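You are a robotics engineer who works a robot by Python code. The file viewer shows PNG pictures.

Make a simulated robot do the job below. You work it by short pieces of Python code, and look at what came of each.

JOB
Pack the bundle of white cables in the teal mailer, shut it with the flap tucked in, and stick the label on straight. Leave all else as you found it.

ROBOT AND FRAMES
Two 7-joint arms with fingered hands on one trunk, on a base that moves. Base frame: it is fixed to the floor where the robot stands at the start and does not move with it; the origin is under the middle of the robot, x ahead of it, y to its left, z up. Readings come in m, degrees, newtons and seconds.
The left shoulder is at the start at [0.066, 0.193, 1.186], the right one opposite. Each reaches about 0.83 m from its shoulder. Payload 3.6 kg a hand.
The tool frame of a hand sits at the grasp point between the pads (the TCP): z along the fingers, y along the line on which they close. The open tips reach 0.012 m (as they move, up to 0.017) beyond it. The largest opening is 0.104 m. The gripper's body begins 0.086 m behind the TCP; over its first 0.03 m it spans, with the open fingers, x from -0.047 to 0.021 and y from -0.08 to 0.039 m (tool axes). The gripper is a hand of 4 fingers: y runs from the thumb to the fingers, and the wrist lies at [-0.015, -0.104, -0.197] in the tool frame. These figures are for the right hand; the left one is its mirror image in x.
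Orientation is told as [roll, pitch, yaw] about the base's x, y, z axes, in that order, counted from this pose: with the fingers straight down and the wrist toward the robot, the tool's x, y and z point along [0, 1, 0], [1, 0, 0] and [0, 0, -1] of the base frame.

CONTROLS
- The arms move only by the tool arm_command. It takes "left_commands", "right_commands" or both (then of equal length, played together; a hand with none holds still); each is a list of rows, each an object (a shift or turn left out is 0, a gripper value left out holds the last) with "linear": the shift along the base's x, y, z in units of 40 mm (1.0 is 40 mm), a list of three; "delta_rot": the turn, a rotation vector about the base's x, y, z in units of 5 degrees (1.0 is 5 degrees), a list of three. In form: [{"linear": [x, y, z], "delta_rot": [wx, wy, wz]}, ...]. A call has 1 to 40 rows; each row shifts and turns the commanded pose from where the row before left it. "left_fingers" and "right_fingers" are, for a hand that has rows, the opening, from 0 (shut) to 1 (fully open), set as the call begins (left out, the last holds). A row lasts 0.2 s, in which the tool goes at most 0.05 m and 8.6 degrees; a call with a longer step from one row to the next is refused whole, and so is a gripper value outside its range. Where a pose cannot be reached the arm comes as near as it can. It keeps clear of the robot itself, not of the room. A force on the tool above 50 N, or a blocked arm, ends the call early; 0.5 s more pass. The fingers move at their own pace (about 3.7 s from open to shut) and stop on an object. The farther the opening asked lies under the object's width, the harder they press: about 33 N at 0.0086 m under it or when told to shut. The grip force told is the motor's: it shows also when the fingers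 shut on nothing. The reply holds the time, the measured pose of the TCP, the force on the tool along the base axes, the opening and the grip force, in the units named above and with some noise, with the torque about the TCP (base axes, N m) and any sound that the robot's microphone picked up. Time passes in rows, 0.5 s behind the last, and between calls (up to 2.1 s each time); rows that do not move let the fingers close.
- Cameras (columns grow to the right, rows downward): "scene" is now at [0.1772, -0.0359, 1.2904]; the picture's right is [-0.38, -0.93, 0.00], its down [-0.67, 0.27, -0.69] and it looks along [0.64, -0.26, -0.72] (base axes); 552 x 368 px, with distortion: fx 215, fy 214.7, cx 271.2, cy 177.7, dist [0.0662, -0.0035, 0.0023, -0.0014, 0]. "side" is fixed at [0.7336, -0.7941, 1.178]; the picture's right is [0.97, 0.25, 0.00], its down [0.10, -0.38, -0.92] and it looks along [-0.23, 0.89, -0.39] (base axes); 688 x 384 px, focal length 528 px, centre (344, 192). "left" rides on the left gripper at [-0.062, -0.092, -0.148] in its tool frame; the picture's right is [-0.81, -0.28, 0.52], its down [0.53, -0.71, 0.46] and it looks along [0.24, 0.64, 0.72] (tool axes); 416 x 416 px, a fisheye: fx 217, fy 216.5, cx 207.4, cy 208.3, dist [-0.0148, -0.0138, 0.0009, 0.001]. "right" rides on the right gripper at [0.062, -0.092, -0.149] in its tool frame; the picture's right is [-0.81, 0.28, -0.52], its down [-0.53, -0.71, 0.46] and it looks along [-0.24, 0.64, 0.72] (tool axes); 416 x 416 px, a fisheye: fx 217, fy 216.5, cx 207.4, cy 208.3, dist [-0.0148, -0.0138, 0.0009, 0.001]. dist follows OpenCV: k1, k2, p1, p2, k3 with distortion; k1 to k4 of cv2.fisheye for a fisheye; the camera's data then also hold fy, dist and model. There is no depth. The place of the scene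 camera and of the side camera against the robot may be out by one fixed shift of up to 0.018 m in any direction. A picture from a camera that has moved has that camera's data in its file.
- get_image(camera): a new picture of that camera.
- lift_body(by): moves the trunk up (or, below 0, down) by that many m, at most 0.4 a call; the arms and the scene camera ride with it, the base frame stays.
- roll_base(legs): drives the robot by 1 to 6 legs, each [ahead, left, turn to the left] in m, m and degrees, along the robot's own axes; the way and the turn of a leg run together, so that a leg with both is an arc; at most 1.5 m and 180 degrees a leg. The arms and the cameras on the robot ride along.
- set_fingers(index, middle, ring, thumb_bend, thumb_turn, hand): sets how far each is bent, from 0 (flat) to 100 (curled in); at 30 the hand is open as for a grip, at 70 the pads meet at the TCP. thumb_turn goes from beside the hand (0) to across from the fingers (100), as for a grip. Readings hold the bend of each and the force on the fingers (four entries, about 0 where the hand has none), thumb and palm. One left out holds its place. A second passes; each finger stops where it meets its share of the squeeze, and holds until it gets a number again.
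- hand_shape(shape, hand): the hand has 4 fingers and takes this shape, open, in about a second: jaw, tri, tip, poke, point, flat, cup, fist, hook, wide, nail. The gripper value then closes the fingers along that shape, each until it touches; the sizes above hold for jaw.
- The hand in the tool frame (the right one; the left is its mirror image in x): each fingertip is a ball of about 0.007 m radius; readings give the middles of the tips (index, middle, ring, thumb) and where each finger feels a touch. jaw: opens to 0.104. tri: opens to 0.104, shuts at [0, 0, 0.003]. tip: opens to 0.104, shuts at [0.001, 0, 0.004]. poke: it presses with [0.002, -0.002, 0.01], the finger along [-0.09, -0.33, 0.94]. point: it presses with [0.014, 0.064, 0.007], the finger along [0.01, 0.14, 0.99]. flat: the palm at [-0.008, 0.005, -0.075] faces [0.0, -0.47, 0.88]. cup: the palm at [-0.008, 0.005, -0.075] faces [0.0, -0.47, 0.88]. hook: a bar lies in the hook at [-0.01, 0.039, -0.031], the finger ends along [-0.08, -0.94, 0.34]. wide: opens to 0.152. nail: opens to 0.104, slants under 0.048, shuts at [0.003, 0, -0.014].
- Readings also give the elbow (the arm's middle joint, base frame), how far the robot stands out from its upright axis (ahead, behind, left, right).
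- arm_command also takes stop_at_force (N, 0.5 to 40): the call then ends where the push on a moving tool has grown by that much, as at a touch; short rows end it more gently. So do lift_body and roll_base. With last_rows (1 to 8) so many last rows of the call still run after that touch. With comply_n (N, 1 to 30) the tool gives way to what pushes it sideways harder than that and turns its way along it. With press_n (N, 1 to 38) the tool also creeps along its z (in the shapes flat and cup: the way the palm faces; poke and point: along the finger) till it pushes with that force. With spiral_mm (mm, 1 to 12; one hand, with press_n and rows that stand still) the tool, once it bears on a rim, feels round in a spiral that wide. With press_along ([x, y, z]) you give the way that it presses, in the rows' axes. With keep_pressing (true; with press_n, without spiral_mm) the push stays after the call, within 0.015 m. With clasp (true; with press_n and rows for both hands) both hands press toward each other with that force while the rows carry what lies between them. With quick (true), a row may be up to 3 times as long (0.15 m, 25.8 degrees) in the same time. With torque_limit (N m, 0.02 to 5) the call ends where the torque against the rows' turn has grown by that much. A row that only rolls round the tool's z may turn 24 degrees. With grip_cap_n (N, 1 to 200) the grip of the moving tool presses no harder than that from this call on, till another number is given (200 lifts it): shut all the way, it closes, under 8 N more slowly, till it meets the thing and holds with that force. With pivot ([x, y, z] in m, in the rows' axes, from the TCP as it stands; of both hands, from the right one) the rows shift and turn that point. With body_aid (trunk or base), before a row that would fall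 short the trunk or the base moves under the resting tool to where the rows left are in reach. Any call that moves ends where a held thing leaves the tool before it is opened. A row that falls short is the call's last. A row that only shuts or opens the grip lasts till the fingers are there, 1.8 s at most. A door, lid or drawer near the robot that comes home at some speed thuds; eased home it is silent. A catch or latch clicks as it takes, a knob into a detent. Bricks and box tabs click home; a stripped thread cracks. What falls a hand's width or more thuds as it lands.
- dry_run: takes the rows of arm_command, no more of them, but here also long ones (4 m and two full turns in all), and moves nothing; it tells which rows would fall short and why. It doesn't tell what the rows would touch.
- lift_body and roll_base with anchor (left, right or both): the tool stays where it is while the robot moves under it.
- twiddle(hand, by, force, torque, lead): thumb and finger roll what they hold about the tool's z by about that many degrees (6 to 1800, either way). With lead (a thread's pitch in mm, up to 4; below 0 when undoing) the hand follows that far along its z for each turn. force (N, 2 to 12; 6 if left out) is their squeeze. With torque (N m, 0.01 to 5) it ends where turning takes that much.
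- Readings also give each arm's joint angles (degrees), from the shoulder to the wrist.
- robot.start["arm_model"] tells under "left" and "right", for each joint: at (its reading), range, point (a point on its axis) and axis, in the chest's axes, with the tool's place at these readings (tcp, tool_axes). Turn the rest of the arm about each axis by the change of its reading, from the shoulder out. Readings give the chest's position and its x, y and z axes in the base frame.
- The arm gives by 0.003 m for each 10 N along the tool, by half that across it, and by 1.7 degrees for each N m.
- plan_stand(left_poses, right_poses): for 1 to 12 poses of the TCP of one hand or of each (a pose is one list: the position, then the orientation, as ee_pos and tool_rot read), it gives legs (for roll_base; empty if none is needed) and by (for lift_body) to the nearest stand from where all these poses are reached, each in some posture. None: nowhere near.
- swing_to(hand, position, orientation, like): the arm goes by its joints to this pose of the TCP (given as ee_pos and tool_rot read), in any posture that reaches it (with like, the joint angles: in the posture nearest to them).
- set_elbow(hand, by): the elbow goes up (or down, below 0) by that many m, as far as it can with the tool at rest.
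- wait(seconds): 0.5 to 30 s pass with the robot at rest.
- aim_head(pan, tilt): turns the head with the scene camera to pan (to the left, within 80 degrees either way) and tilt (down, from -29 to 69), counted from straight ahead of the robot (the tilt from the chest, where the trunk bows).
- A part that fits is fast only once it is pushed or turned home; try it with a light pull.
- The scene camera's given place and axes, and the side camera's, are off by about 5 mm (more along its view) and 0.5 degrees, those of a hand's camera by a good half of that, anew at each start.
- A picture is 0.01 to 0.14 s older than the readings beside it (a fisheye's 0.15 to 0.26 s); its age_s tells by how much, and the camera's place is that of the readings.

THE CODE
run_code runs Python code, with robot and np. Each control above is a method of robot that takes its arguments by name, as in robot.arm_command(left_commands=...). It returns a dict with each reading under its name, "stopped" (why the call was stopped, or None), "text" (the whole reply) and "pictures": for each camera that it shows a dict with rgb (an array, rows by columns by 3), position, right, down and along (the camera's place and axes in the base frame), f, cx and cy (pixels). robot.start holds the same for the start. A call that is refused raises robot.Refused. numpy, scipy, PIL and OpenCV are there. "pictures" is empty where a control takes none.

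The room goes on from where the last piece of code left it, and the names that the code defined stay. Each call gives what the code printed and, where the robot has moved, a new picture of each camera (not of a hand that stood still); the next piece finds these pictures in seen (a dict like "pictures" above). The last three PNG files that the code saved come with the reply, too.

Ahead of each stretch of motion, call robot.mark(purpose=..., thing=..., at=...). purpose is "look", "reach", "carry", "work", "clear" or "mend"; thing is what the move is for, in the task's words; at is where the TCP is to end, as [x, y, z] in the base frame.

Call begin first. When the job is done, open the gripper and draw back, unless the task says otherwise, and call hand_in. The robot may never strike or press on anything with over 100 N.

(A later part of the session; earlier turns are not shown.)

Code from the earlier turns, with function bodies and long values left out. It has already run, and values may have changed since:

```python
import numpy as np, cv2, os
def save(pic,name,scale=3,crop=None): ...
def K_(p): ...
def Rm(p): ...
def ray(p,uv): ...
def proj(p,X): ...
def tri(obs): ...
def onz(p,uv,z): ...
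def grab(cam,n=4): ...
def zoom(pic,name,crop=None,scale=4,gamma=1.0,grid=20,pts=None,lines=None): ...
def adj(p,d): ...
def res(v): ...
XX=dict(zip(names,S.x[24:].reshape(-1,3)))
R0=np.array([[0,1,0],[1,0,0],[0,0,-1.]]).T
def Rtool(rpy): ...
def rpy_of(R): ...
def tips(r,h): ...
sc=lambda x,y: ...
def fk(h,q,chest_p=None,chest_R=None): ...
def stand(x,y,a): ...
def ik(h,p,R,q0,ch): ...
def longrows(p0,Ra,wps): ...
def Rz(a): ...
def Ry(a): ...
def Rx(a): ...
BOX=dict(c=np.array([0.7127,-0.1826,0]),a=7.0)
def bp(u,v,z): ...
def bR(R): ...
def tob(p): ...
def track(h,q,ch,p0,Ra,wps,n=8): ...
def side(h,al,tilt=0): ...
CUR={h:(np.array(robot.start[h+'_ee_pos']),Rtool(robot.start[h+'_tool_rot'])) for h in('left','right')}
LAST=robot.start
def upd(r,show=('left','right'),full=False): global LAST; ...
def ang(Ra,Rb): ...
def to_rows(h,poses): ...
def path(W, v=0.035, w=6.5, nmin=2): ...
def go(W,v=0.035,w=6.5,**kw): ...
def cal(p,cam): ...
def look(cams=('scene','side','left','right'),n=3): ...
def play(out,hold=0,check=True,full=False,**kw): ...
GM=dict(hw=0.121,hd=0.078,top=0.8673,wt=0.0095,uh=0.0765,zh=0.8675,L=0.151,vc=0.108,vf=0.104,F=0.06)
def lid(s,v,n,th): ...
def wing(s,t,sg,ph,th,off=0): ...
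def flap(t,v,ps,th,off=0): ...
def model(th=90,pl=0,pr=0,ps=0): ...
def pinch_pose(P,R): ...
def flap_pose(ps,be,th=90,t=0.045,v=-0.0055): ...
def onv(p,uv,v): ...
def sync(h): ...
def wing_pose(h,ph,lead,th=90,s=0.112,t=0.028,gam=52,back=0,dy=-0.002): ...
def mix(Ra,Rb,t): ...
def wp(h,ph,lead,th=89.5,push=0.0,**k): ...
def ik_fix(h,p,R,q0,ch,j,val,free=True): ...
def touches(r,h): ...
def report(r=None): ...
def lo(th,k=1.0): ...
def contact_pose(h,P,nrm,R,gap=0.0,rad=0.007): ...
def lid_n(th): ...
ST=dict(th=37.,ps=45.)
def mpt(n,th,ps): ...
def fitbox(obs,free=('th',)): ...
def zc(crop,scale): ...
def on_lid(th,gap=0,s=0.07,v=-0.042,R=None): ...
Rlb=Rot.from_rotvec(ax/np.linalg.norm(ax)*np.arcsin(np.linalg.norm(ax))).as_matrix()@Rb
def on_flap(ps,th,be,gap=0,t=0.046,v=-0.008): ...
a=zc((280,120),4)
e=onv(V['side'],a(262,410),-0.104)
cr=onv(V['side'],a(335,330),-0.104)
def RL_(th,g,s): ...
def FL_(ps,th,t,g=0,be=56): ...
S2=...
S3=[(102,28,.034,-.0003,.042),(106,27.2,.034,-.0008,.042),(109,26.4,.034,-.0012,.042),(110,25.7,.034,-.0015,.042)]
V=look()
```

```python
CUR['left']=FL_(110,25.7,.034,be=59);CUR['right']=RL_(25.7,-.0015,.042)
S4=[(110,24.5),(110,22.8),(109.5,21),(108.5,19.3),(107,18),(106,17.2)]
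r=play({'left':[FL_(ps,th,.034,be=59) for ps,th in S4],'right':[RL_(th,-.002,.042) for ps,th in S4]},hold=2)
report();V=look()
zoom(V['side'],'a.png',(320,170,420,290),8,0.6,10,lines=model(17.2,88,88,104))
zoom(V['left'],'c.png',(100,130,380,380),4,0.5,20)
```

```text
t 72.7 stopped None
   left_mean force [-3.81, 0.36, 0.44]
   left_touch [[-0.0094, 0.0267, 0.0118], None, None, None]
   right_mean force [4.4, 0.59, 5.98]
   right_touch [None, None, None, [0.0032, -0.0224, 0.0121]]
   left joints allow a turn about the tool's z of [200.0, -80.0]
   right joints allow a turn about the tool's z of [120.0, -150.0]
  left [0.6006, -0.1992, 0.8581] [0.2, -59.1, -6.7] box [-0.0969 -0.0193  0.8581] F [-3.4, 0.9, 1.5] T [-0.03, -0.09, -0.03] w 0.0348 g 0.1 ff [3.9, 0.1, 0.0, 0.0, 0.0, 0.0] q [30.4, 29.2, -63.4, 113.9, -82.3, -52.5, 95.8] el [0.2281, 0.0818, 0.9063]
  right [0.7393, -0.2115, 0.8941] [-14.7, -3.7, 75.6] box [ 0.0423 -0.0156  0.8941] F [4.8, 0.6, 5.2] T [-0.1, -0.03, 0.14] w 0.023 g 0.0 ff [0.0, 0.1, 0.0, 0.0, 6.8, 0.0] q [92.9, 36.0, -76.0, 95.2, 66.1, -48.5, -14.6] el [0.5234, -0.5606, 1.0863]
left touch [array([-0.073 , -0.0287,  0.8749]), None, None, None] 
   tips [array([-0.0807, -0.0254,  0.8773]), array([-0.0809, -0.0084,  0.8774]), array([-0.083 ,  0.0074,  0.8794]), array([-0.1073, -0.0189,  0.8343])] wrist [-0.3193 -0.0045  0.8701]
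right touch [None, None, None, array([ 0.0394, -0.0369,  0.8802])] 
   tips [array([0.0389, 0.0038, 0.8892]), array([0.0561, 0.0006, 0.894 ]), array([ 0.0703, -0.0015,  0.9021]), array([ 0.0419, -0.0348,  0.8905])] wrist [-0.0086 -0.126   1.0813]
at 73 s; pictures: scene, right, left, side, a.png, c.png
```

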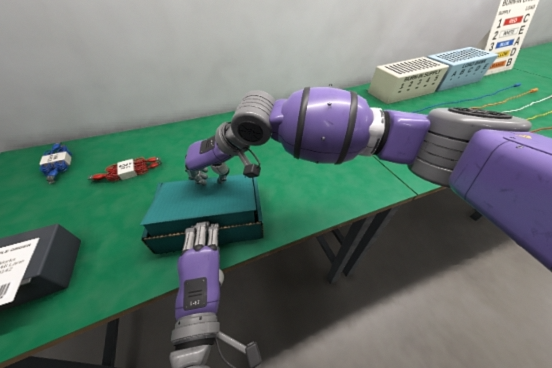

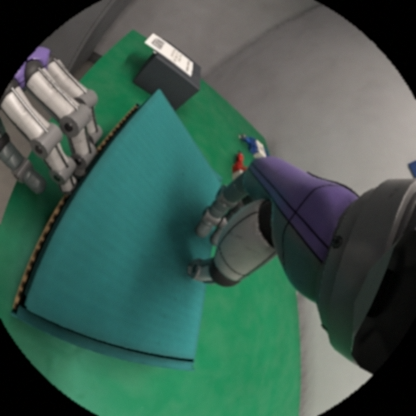

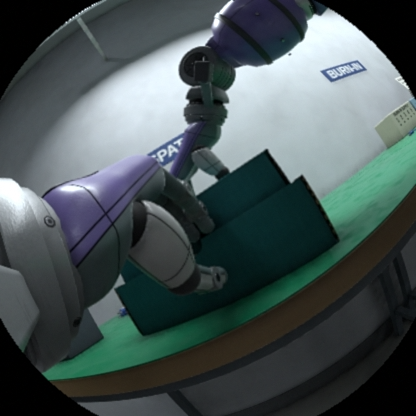

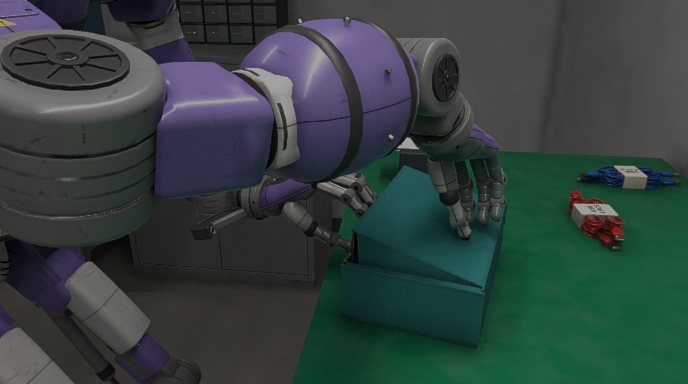

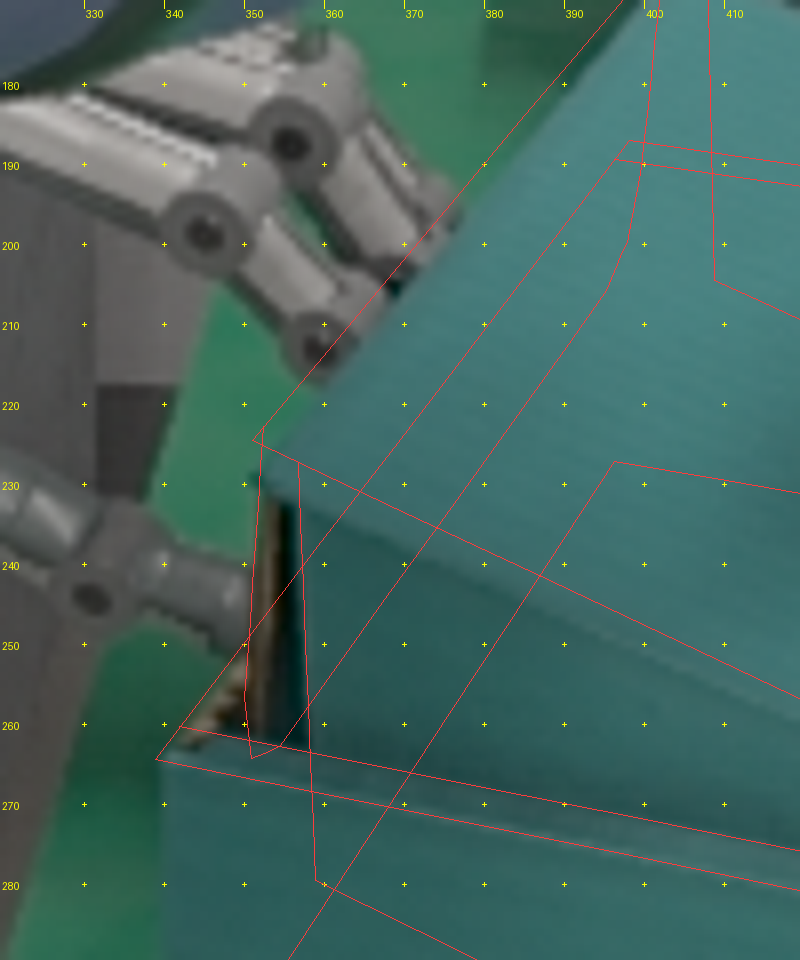

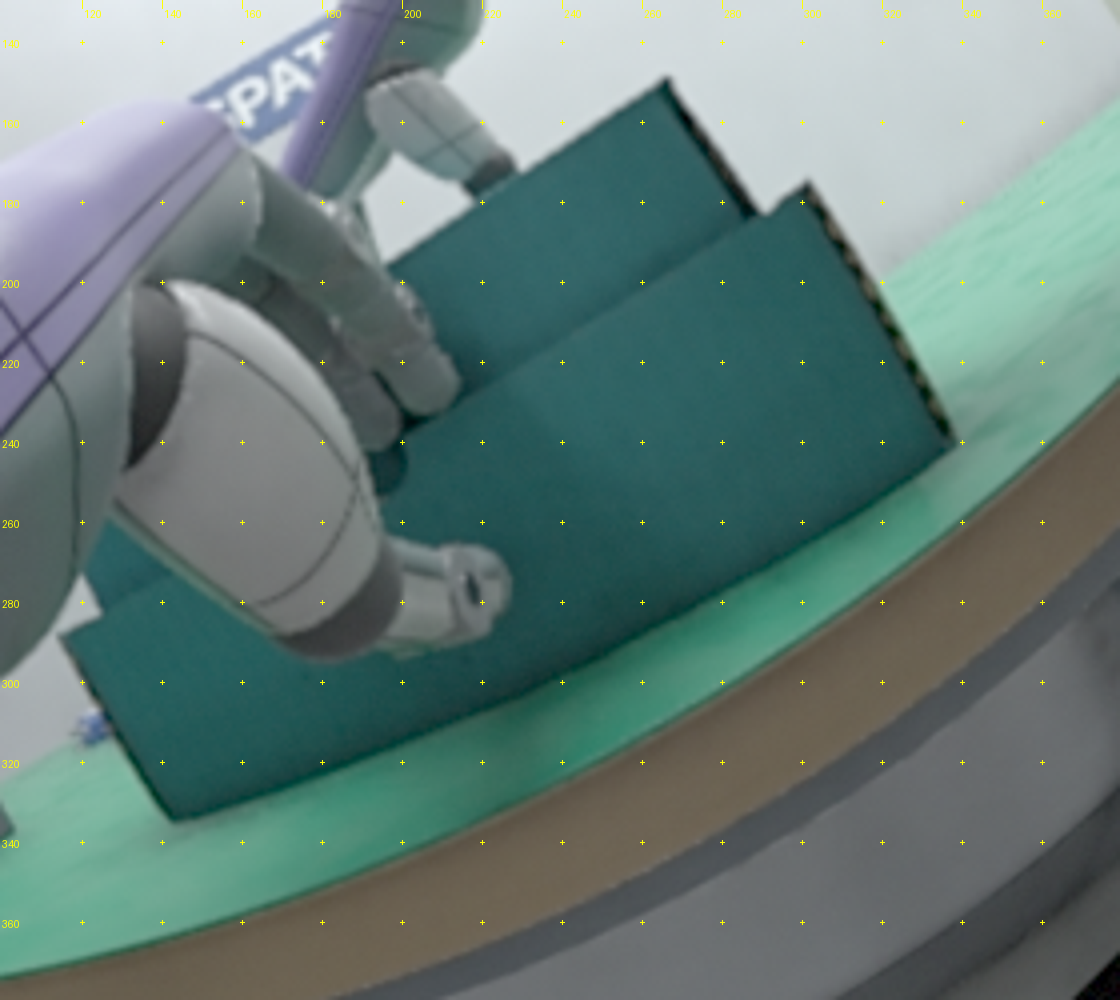

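```python
CUR['left']=FL_(106,17.2,.034,be=59);CUR['right']=RL_(17.2,-.002,.042)
p,R=CUR['left'];uu=bR(np.array([1.,0,0]));vv=bR(np.array([0,1.,0]));zz=np.array([0,0,1.])
Rr=[RL_(17,-.001,.042),RL_(16.5,.002,.046),RL_(16.3,.0025,.065),RL_(16.3,.0025,.092),RL_(16.2,.002,.115),RL_(15,0,.12),RL_(12,-.001,.12),RL_(8.5,-.001,.12),RL_(5,-.001,.12),RL_(2,-.0015,.12),RL_(0.5,-.0025,.12),RL_(0,-.0035,.12)]
Lr=[(p-uu*a+zz*b,R) for a,b in[(.006,.001),(.016,.005),(.024,.014),(.028,.024),(.03,.03)]];Lr+=[Lr[-1]]*(len(Rr)-len(Lr))
robot.mark(purpose='work',thing='lid of the teal mailer',at=Rr[-1][0].tolist())
r=play({'left':Lr,'right':Rr},hold=2)
report();V=look()
zoom(V['side'],'a.png',(320,170,520,360),5,0.6,10)
zoom(V['left'],'b.png',(100,130,380,380),4,0.5,20)
zoom(V['right'],'c.png',(60,60,360,416),3,0.5,20)
```

```text
t 75.7 stopped None
   left_mean force [-0.22, -0.27, 0.05]
   right_mean force [-1.35, -1.44, 10.97]
   right_touch [None, None, None, [0.0026, -0.0232, 0.0121]]
   left joints allow a turn about the tool's z of [220.0, -70.0]
   right joints allow a turn about the tool's z of [100.0, -190.0]
  left [0.5717, -0.1958, 0.8889] [0.3, -59.1, -6.7] box [-0.126  -0.0192  0.8889] F [0.3, -0.7, -0.1] T [0.02, 0.0, 0.01] w 0.0348 g 0.0 ff [0.0, 0.0, 0.1, 0.1, 0.1, 0.0] q [27.7, 32.2, -64.2, 123.5, -79.9, -55.0, 88.9] el [0.2082, 0.0946, 0.9123]
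  right [0.6555, -0.2028, 0.8806] [-14.6, -3.5, 75.5] box [-0.0419 -0.0166  0.8806] F [-0.6, -1.1, 10.3] T [-0.23, 0.06, 0.03] w 0.0227 g 0.1 ff [0.0, 0.0, 0.1, 0.0, 10.3, 0.1] q [88.2, 40.0, -77.9, 113.8, 50.8, -52.7, 3.6] el [0.5066, -0.58, 1.0694]
left touch [] 
   tips [array([-0.1102, -0.0252,  0.9068]), array([-0.11  , -0.0083,  0.9082]), array([-0.1121,  0.0075,  0.9103]), array([-0.1364, -0.0189,  0.8651])] wrist [-0.3485 -0.0048  0.9009]
right touch [None, None, None, array([-0.0445, -0.0388,  0.8668])] 
   tips [array([-0.0453,  0.0028,  0.8756]), array([-0.0281, -0.0004,  0.8804]), array([-0.0139, -0.0025,  0.8885]), array([-0.0424, -0.0358,  0.8771])] wrist [-0.0926 -0.1263  1.0683]
at 76 s; pictures: scene, right, left, side, a.png, b.png, c.png
```

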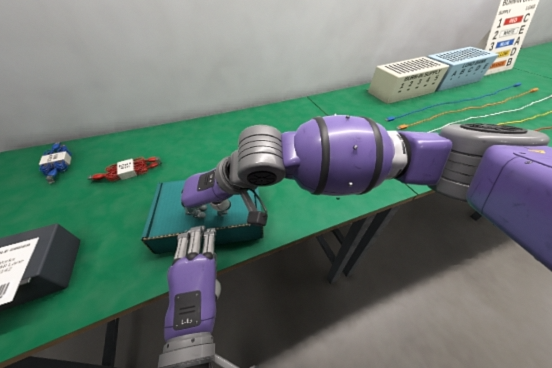

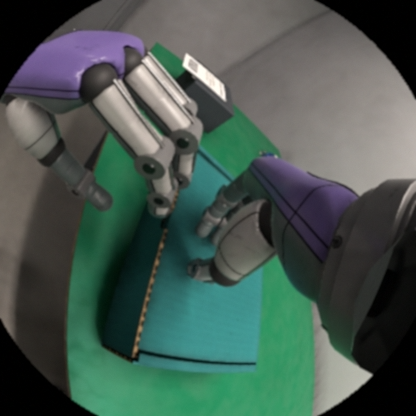

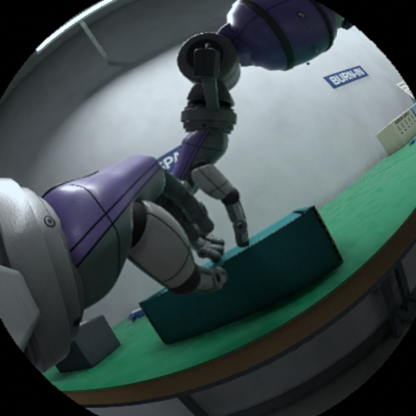

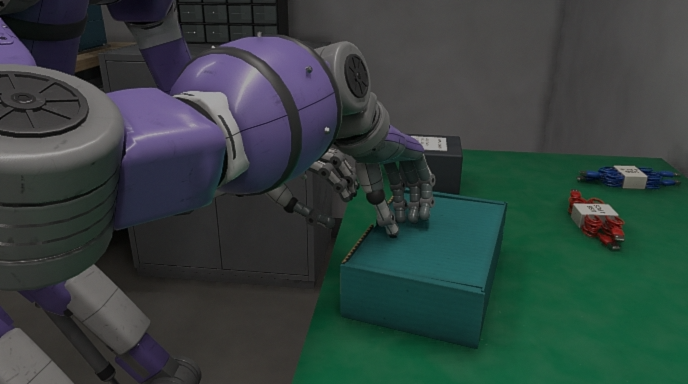

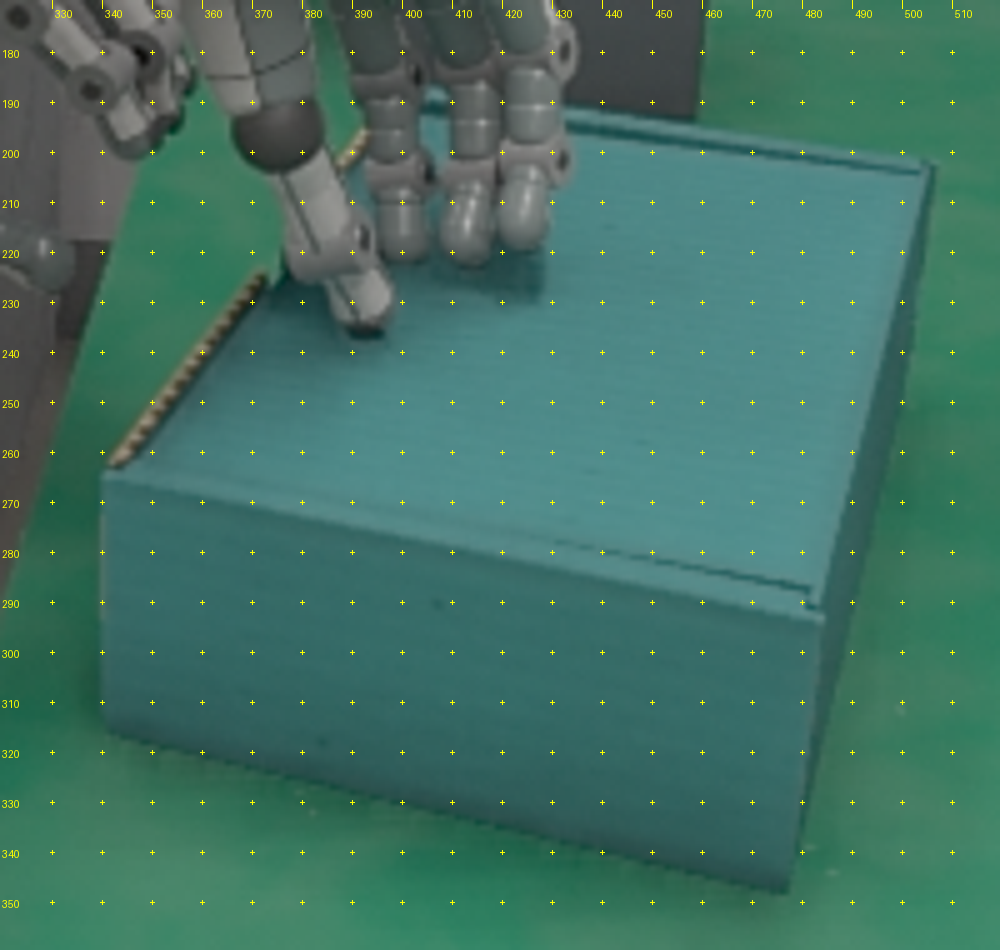

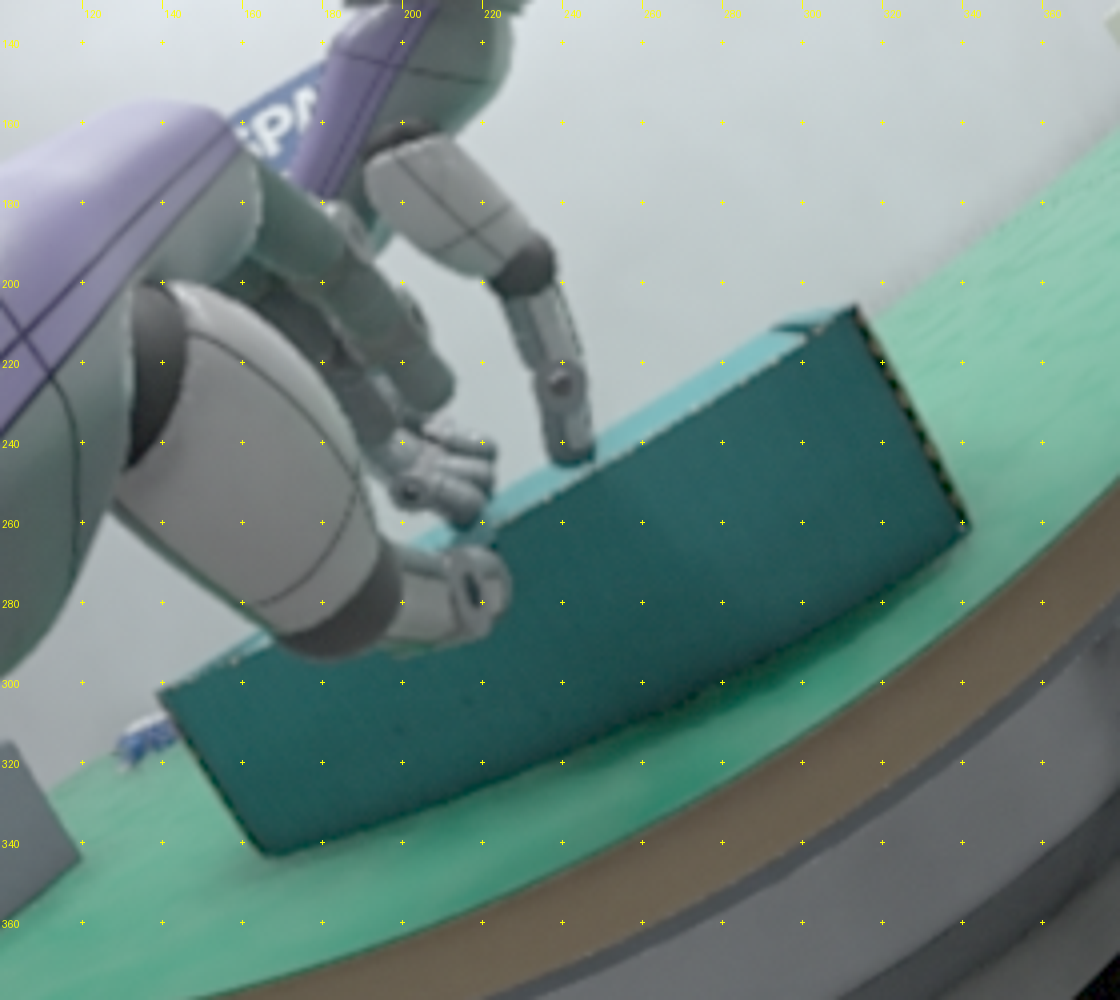

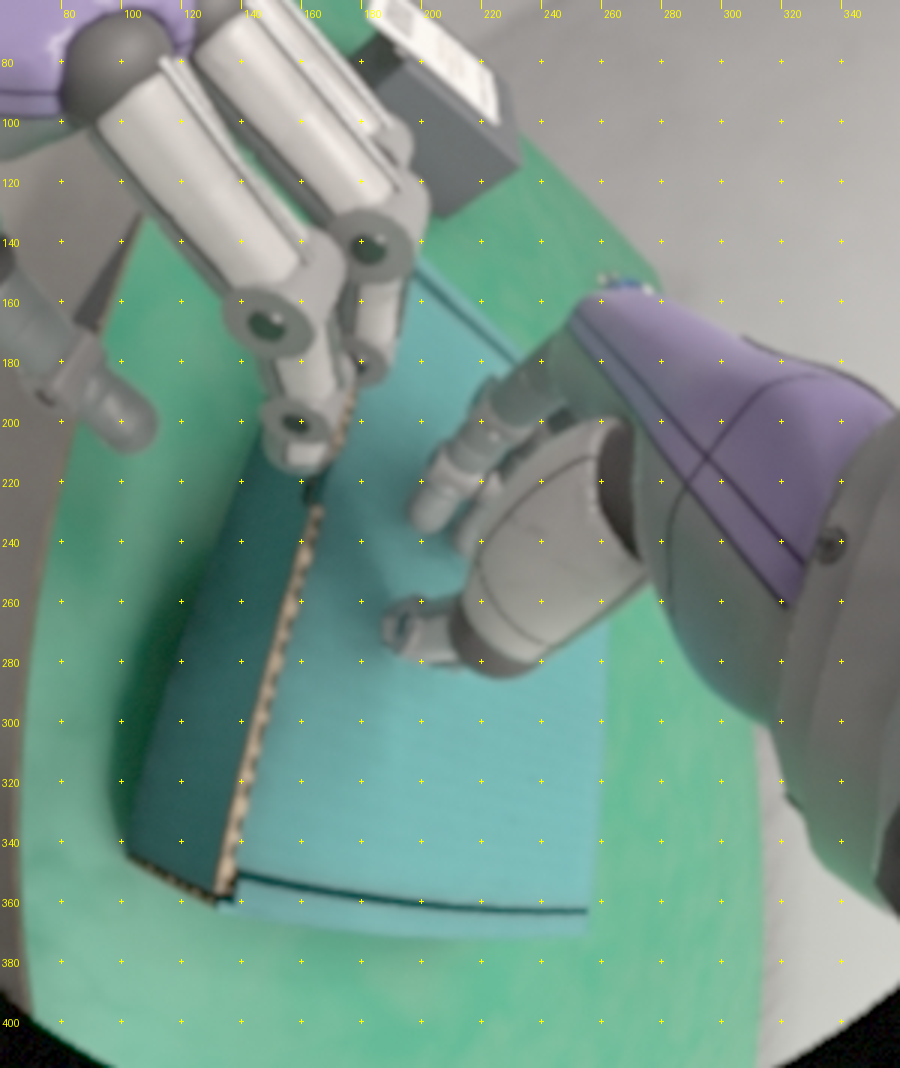

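```python
print(sync('left'),sync('right'))
LB=np.array([XX[k] for k in('lNL','lFL','lFR','lNR')]);la=5.55;lu=Rz(la)@[1,0,0];lv=Rz(la)@[0,1,0]
near=(LB[0]+LB[3])/2
RG=Rz(la)@Ry(-68)@R0
def lab_pose(d,dz=0): return (near+lu*d-lv*0.004+zz*dz-RG@np.array([0,-0.002,0.0035]),RG)
Rs=bR(Ry(3)@Rz(90)@R0)
pr,Rr0=CUR['right'];p,R=CUR['left']
W={'left':[(p+[-0.003,0.03,0],R),((0.555,0.03,0.88),mix(R,RG,0.75)),lab_pose(-0.012)],
   'right':[(pr+zz*0.022,Rr0),(bp(0.0,-0.09,0.935),mix(Rr0,Rs,0.7)),(bp(0.02,-0.125,0.94),Rs)]}
robot.mark(purpose='reach',thing='label',at=lab_pose(0.011)[0].tolist())
r=go(W,v=0.04,hold=2,right_fingers=0.42)
V=look()
LL=[list(LB)+[LB[0]]]
zoom(V['side'],'a.png',(320,100,520,360),4.5,0.6,10,lines=LL,pts=tips(LAST,'left'))
zoom(V['left'],'b.png',(140,160,340,340),5,0.7,10,lines=LL,pts=tips(LAST,'left'))
zoom(V['right'],'c.png',(0,20,300,330),3.3,0.6,20,lines=LL+model(0,88,88,90)[:5])
```

```text
[ 0.0014 -0.0004  0.0004] [ 0.001   0.0013 -0.0034]
t 78.2 stopped None
   left_mean force [-0.37, 0.65, 0.04]
   right_mean force [-0.11, -0.57, -0.29]
   left joints allow a turn about the tool's z of [210.0, -210.0]
   right joints allow a turn about the tool's z of [200.0, -130.0]
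  left [0.5614, 0.1395, 0.8738] [-0.1, -67.7, 5.7] box [-0.1747  0.3127  0.8738] F [-0.7, 0.3, 0.2] T [0.01, -0.02, -0.01] w 0.0348 g 0.0 ff [0.0, 0.0, 0.1, 0.1, 0.0, 0.0] q [17.2, 72.1, -49.8, 107.7, -93.2, -70.8, 148.1] el [0.1743, 0.24, 1.0692]
  right [0.703, -0.3186, 0.9403] [3.3, -0.1, 83.2] box [ 0.0186 -0.1261  0.9403] F [-0.5, -1.1, 0.6] T [0.0, -0.01, -0.02] w 0.0435 g 0.2 ff [0.0, 0.0, 0.0, 0.0, 0.0, 0.1] q [96.8, 47.8, -70.0, 90.8, 102.1, -67.2, -39.3] el [0.5018, -0.6171, 1.1176]
at 78 s; pictures: scene, right, left, side, a.png, b.png, c.png
```

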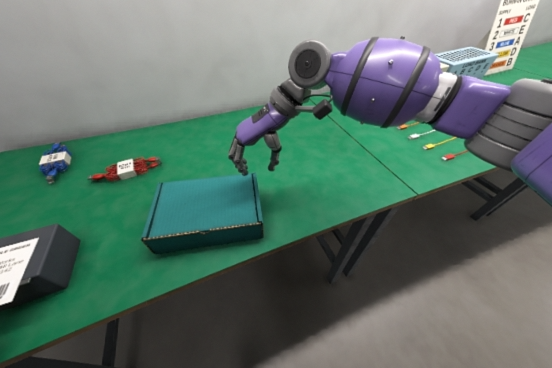

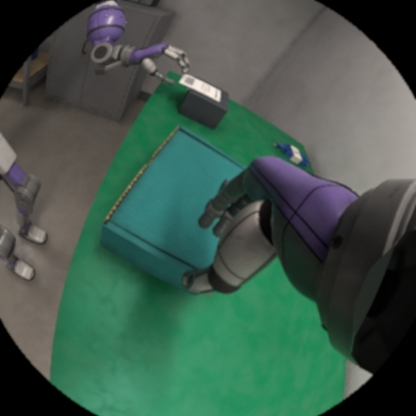

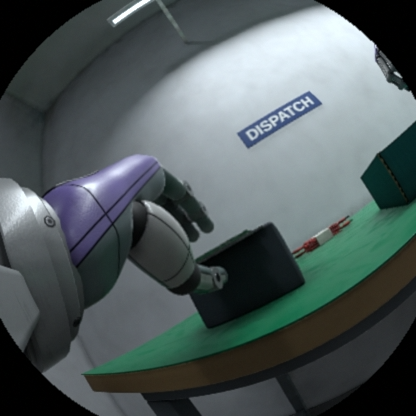

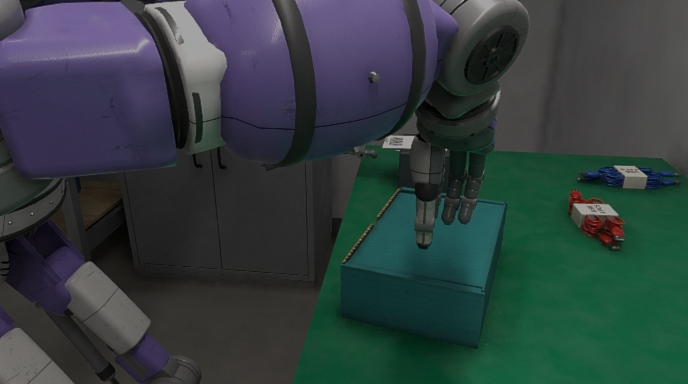

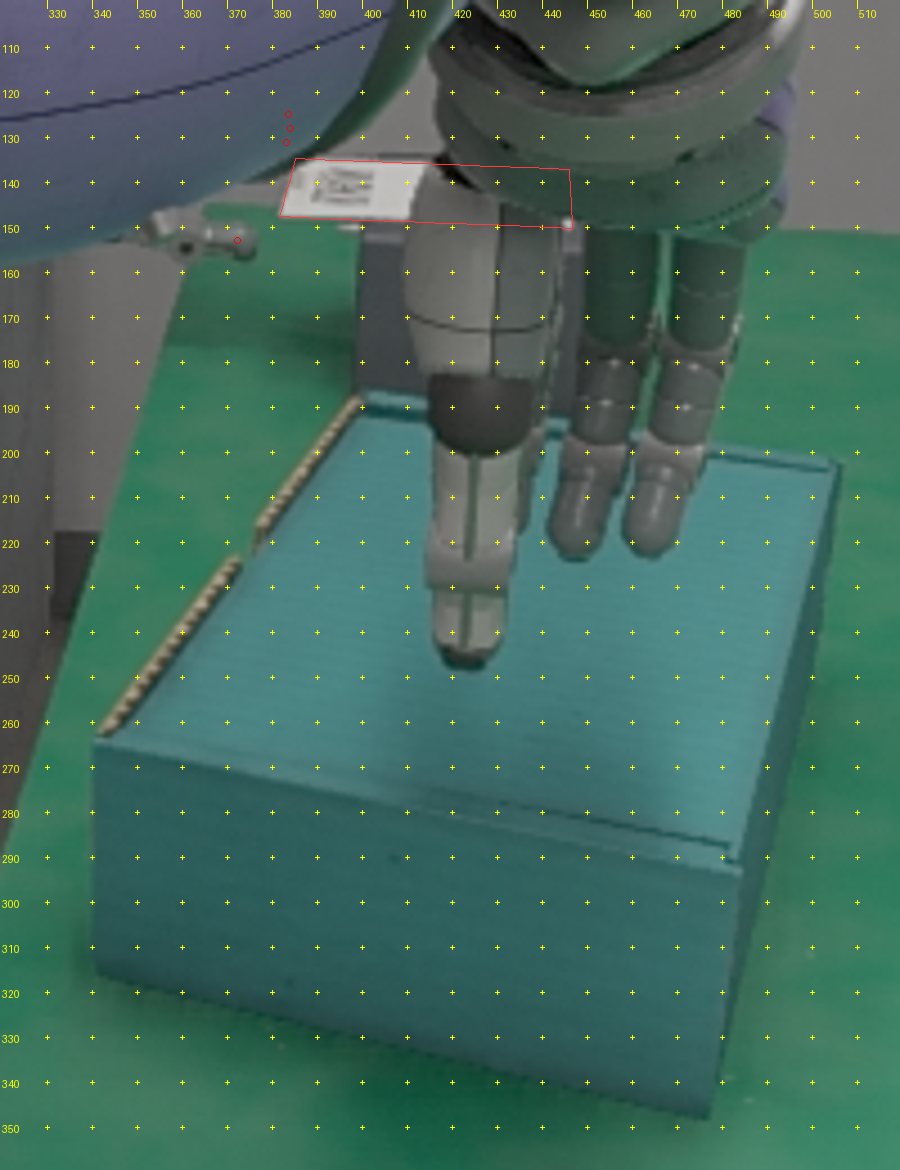

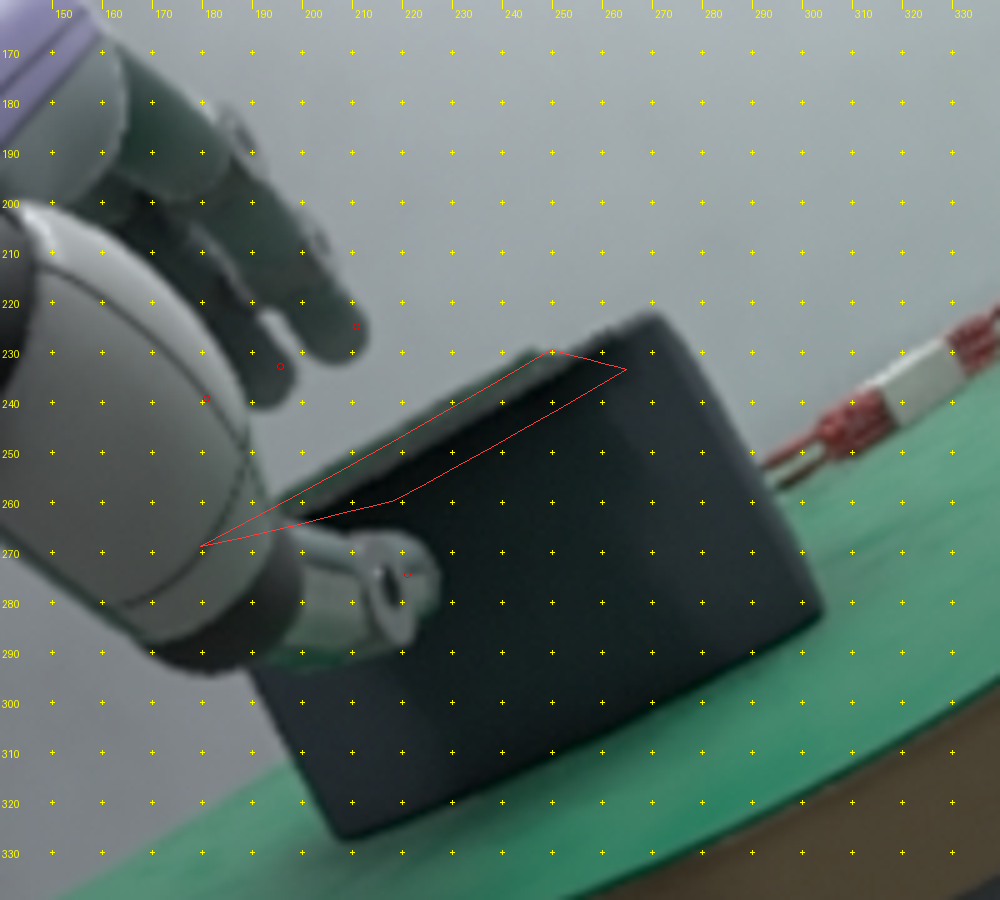

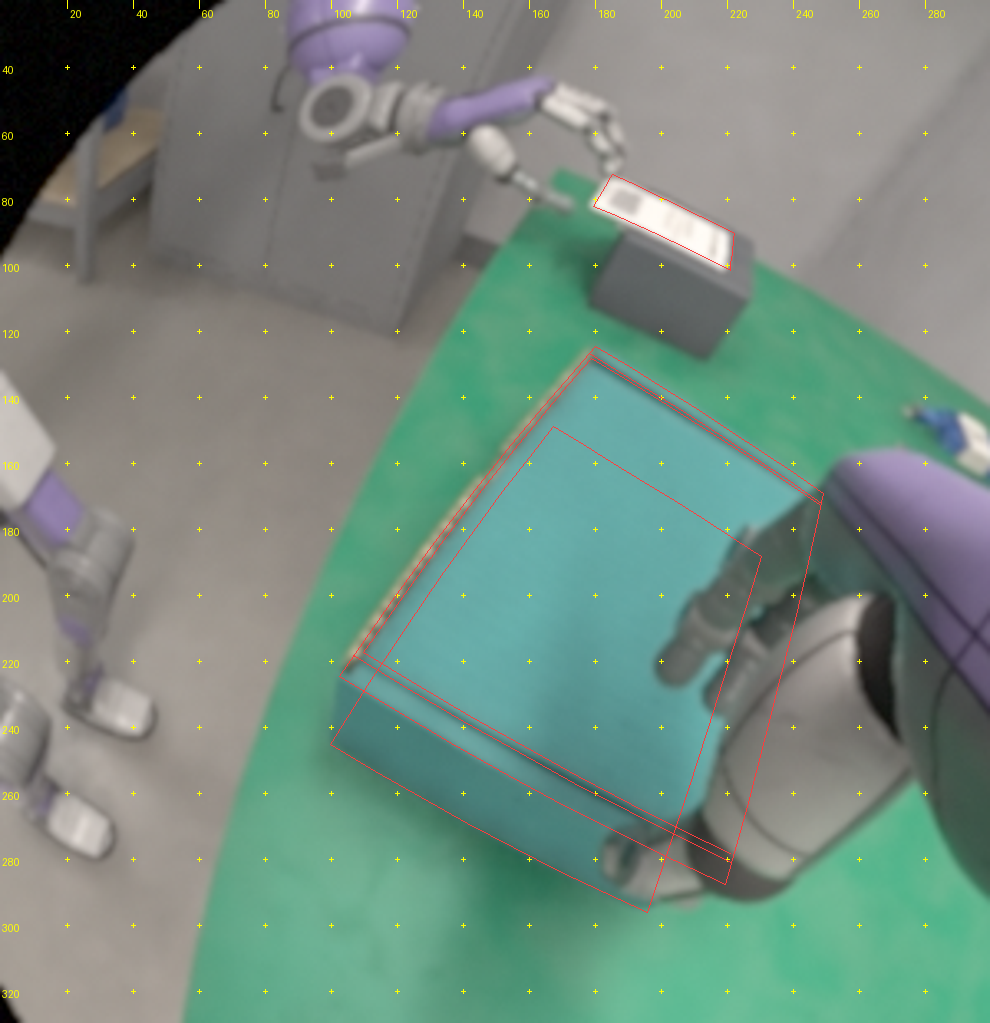

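```python
Vbox=V
print(sync('left'))
r=go({'left':[lab_pose(0.012,-0.0005)]},v=0.012,hold=1)
r=upd(robot.arm_command(left_commands=[{}]*2,left_fingers=0.0,grip_cap_n=10),show=['left']);print(r['left_fingertips'])
V=look()
zoom(V['side'],'a.png',(330,110,450,190),8,0.6,10,lines=LL,pts=tips(LAST,'left'))
zoom(V['left'],'b.png',(140,160,340,340),5,0.6,10)
zoom(V['right'],'c.png',(130,30,250,140),8,0.8,10,lines=LL)
```

```text
[-0.0017  0.0003  0.0016]
t 79.5 stopped None
   left joints allow a turn about the tool's z of [110.0, -210.0]
  left [0.5838, 0.1413, 0.8747] [-0.5, -68.4, 6.2] box [-0.1526  0.317   0.8747] F [-0.3, 0.3, 0.6] T [-0.01, -0.02, -0.02] w 0.0348 g 0.0 ff [0.0, 0.1, 0.0, 0.1, 0.0, 0.1] q [20.6, 69.2, -48.8, 104.9, -93.2, -67.0, 148.3] el [0.1786, 0.231, 1.0512]
t 81.7 stopped None
   left_mean force [0.14, -0.15, 1.73]
   left_touch [[-0.0056, 0.0034, 0.0055], [0.0122, 0.0026, 0.0077], [0.0283, 0.0011, 0.002], [-0.0006, -0.0015, -0.0031]]
   right_mean force [-0.03, -0.07, -0.04]
   left joints allow a turn about the tool's z of [110.0, -210.0]
  left [0.5846, 0.1408, 0.8755] [0.1, -68.5, 5.6] box [-0.1518  0.3166  0.8755] F [1.4, -0.2, 4.4] T [0.02, -0.1, 0.02] w 0.0 g 9.5 ff [7.2, 4.2, 0.9, 0.0, 7.5, 0.1] q [20.7, 69.2, -48.7, 105.0, -93.3, -67.0, 148.2] el [0.1802, 0.2325, 1.0509]
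[[-0.0061, 0.0073, 0.0051], [0.0112, 0.0074, 0.0044], [0.0278, 0.0065, 0.0003], [0.0, -0.0062, 0.0019]]
at 82 s; pictures: scene, left, side, a.png, b.png, c.png
```

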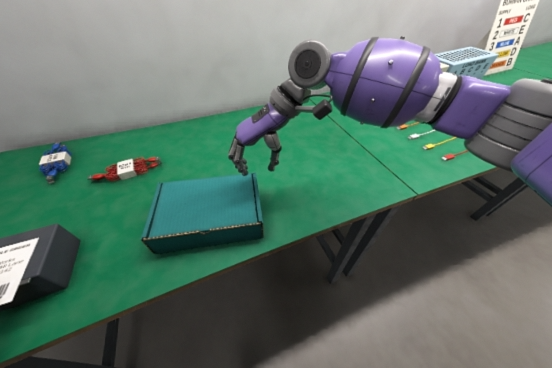

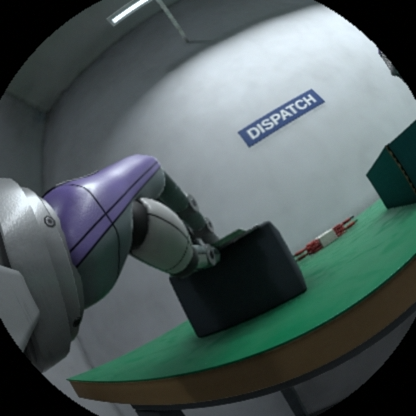

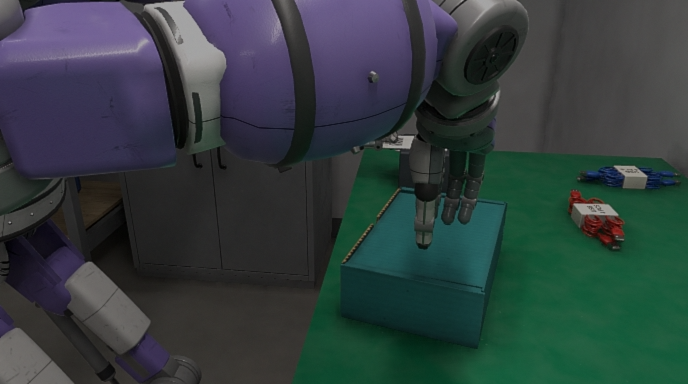

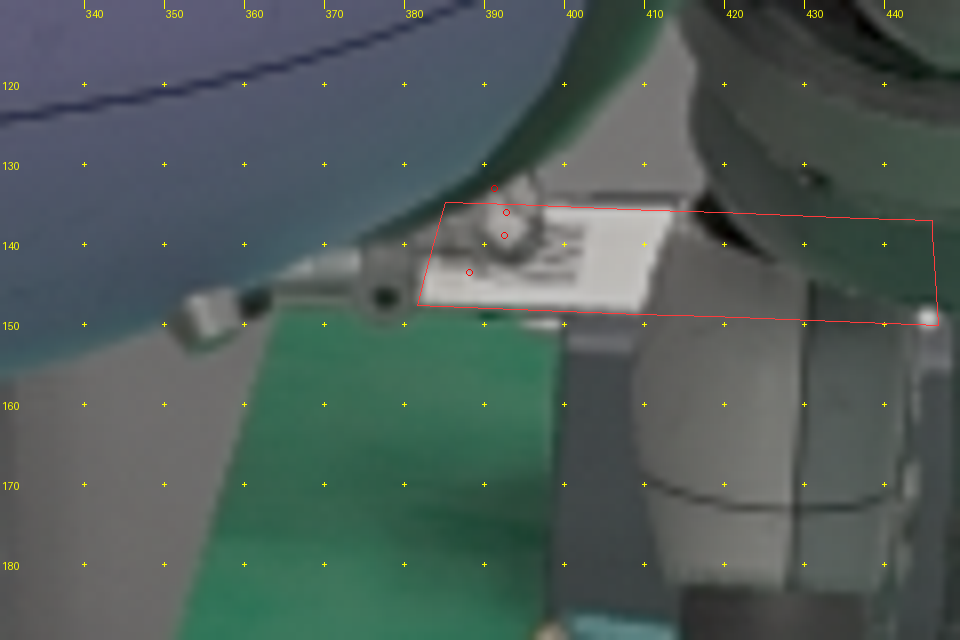

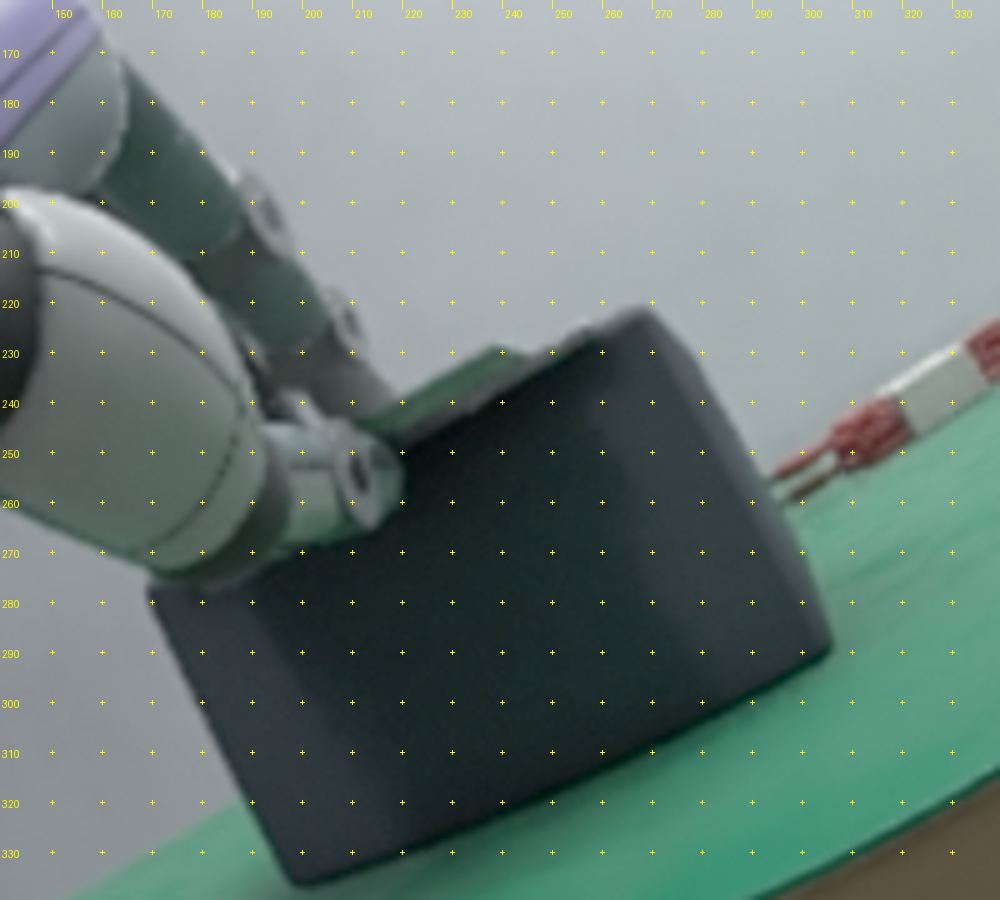

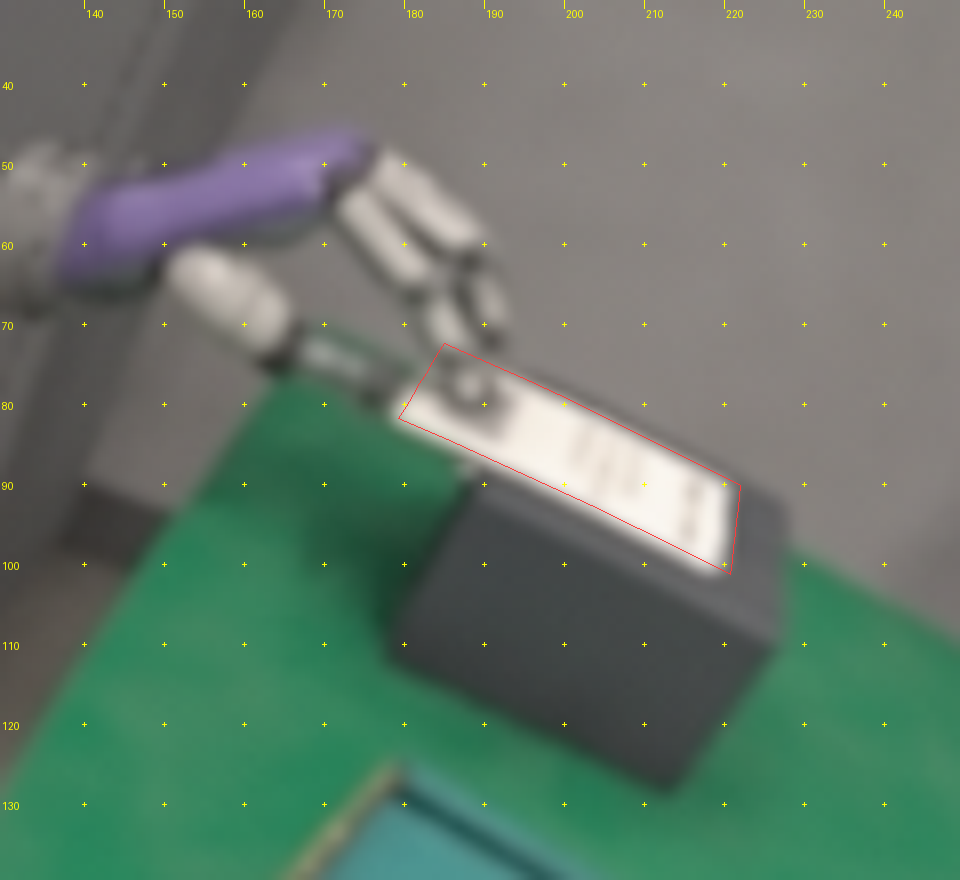

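```python
print(sync('left'));p,R=CUR['left'];Pgrip=(np.array(LAST['left_ee_pos']),Rtool(LAST['left_tool_rot']))
robot.mark(purpose='carry',thing='label',at=bp(-0.046,-0.004,0.89).tolist())
r=play({'left':[(p+zz*b-lu*a,R) for a,b in[(0,.003),(.001,.009),(.003,.018),(.006,.03),(.009,.043),(.011,.053),(.012,.058)]]},hold=2)
V=look()
Pn=(np.array(LAST['left_ee_pos']),Rtool(LAST['left_tool_rot']))
LT=(LB-Pgrip[0])@Pgrip[1]
def labw(P,LT): return P[0]+LT@P[1].T
L2=labw(Pn,LT);LL2=[list(L2)+[L2[0]]]
zoom(V['scene'],'a.png',(0,170,120,320),6,0.7,10,lines=LL2)
zoom(V['left'],'b.png',(140,190,340,390),5,0.5,10,lines=LL2)
zoom(V['right'],'c.png',(130,10,250,140),8,0.8,10,lines=LL2)
```

```text
[-0.0004  0.0011 -0.0012]
t 83.6 stopped None
   left_mean force [-0.63, 0.3, -0.17]
   left_touch [[-0.0061, 0.001, 0.0035], [0.0096, 0.0007, 0.0023], None, [0.0002, -0.0006, 0.0014]]
   right_mean force [-0.12, 0.5, 0.06]
   left joints allow a turn about the tool's z of [260.0, -180.0]
  left [0.5726, 0.1398, 0.9323] [0.1, -68.0, 5.6] box [-0.1636  0.3143  0.9323] F [0.6, -0.2, 0.2] T [-0.01, -0.01, 0.02] w 0.0008 g 10.2 ff [5.0, 2.5, 0.0, 0.0, 8.0, 0.0] q [16.9, 80.4, -46.1, 117.8, -85.5, -70.2, 143.8] el [0.1802, 0.2524, 1.1104]
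at 84 s; pictures: scene, left, side, a.png, b.png, c.png
```

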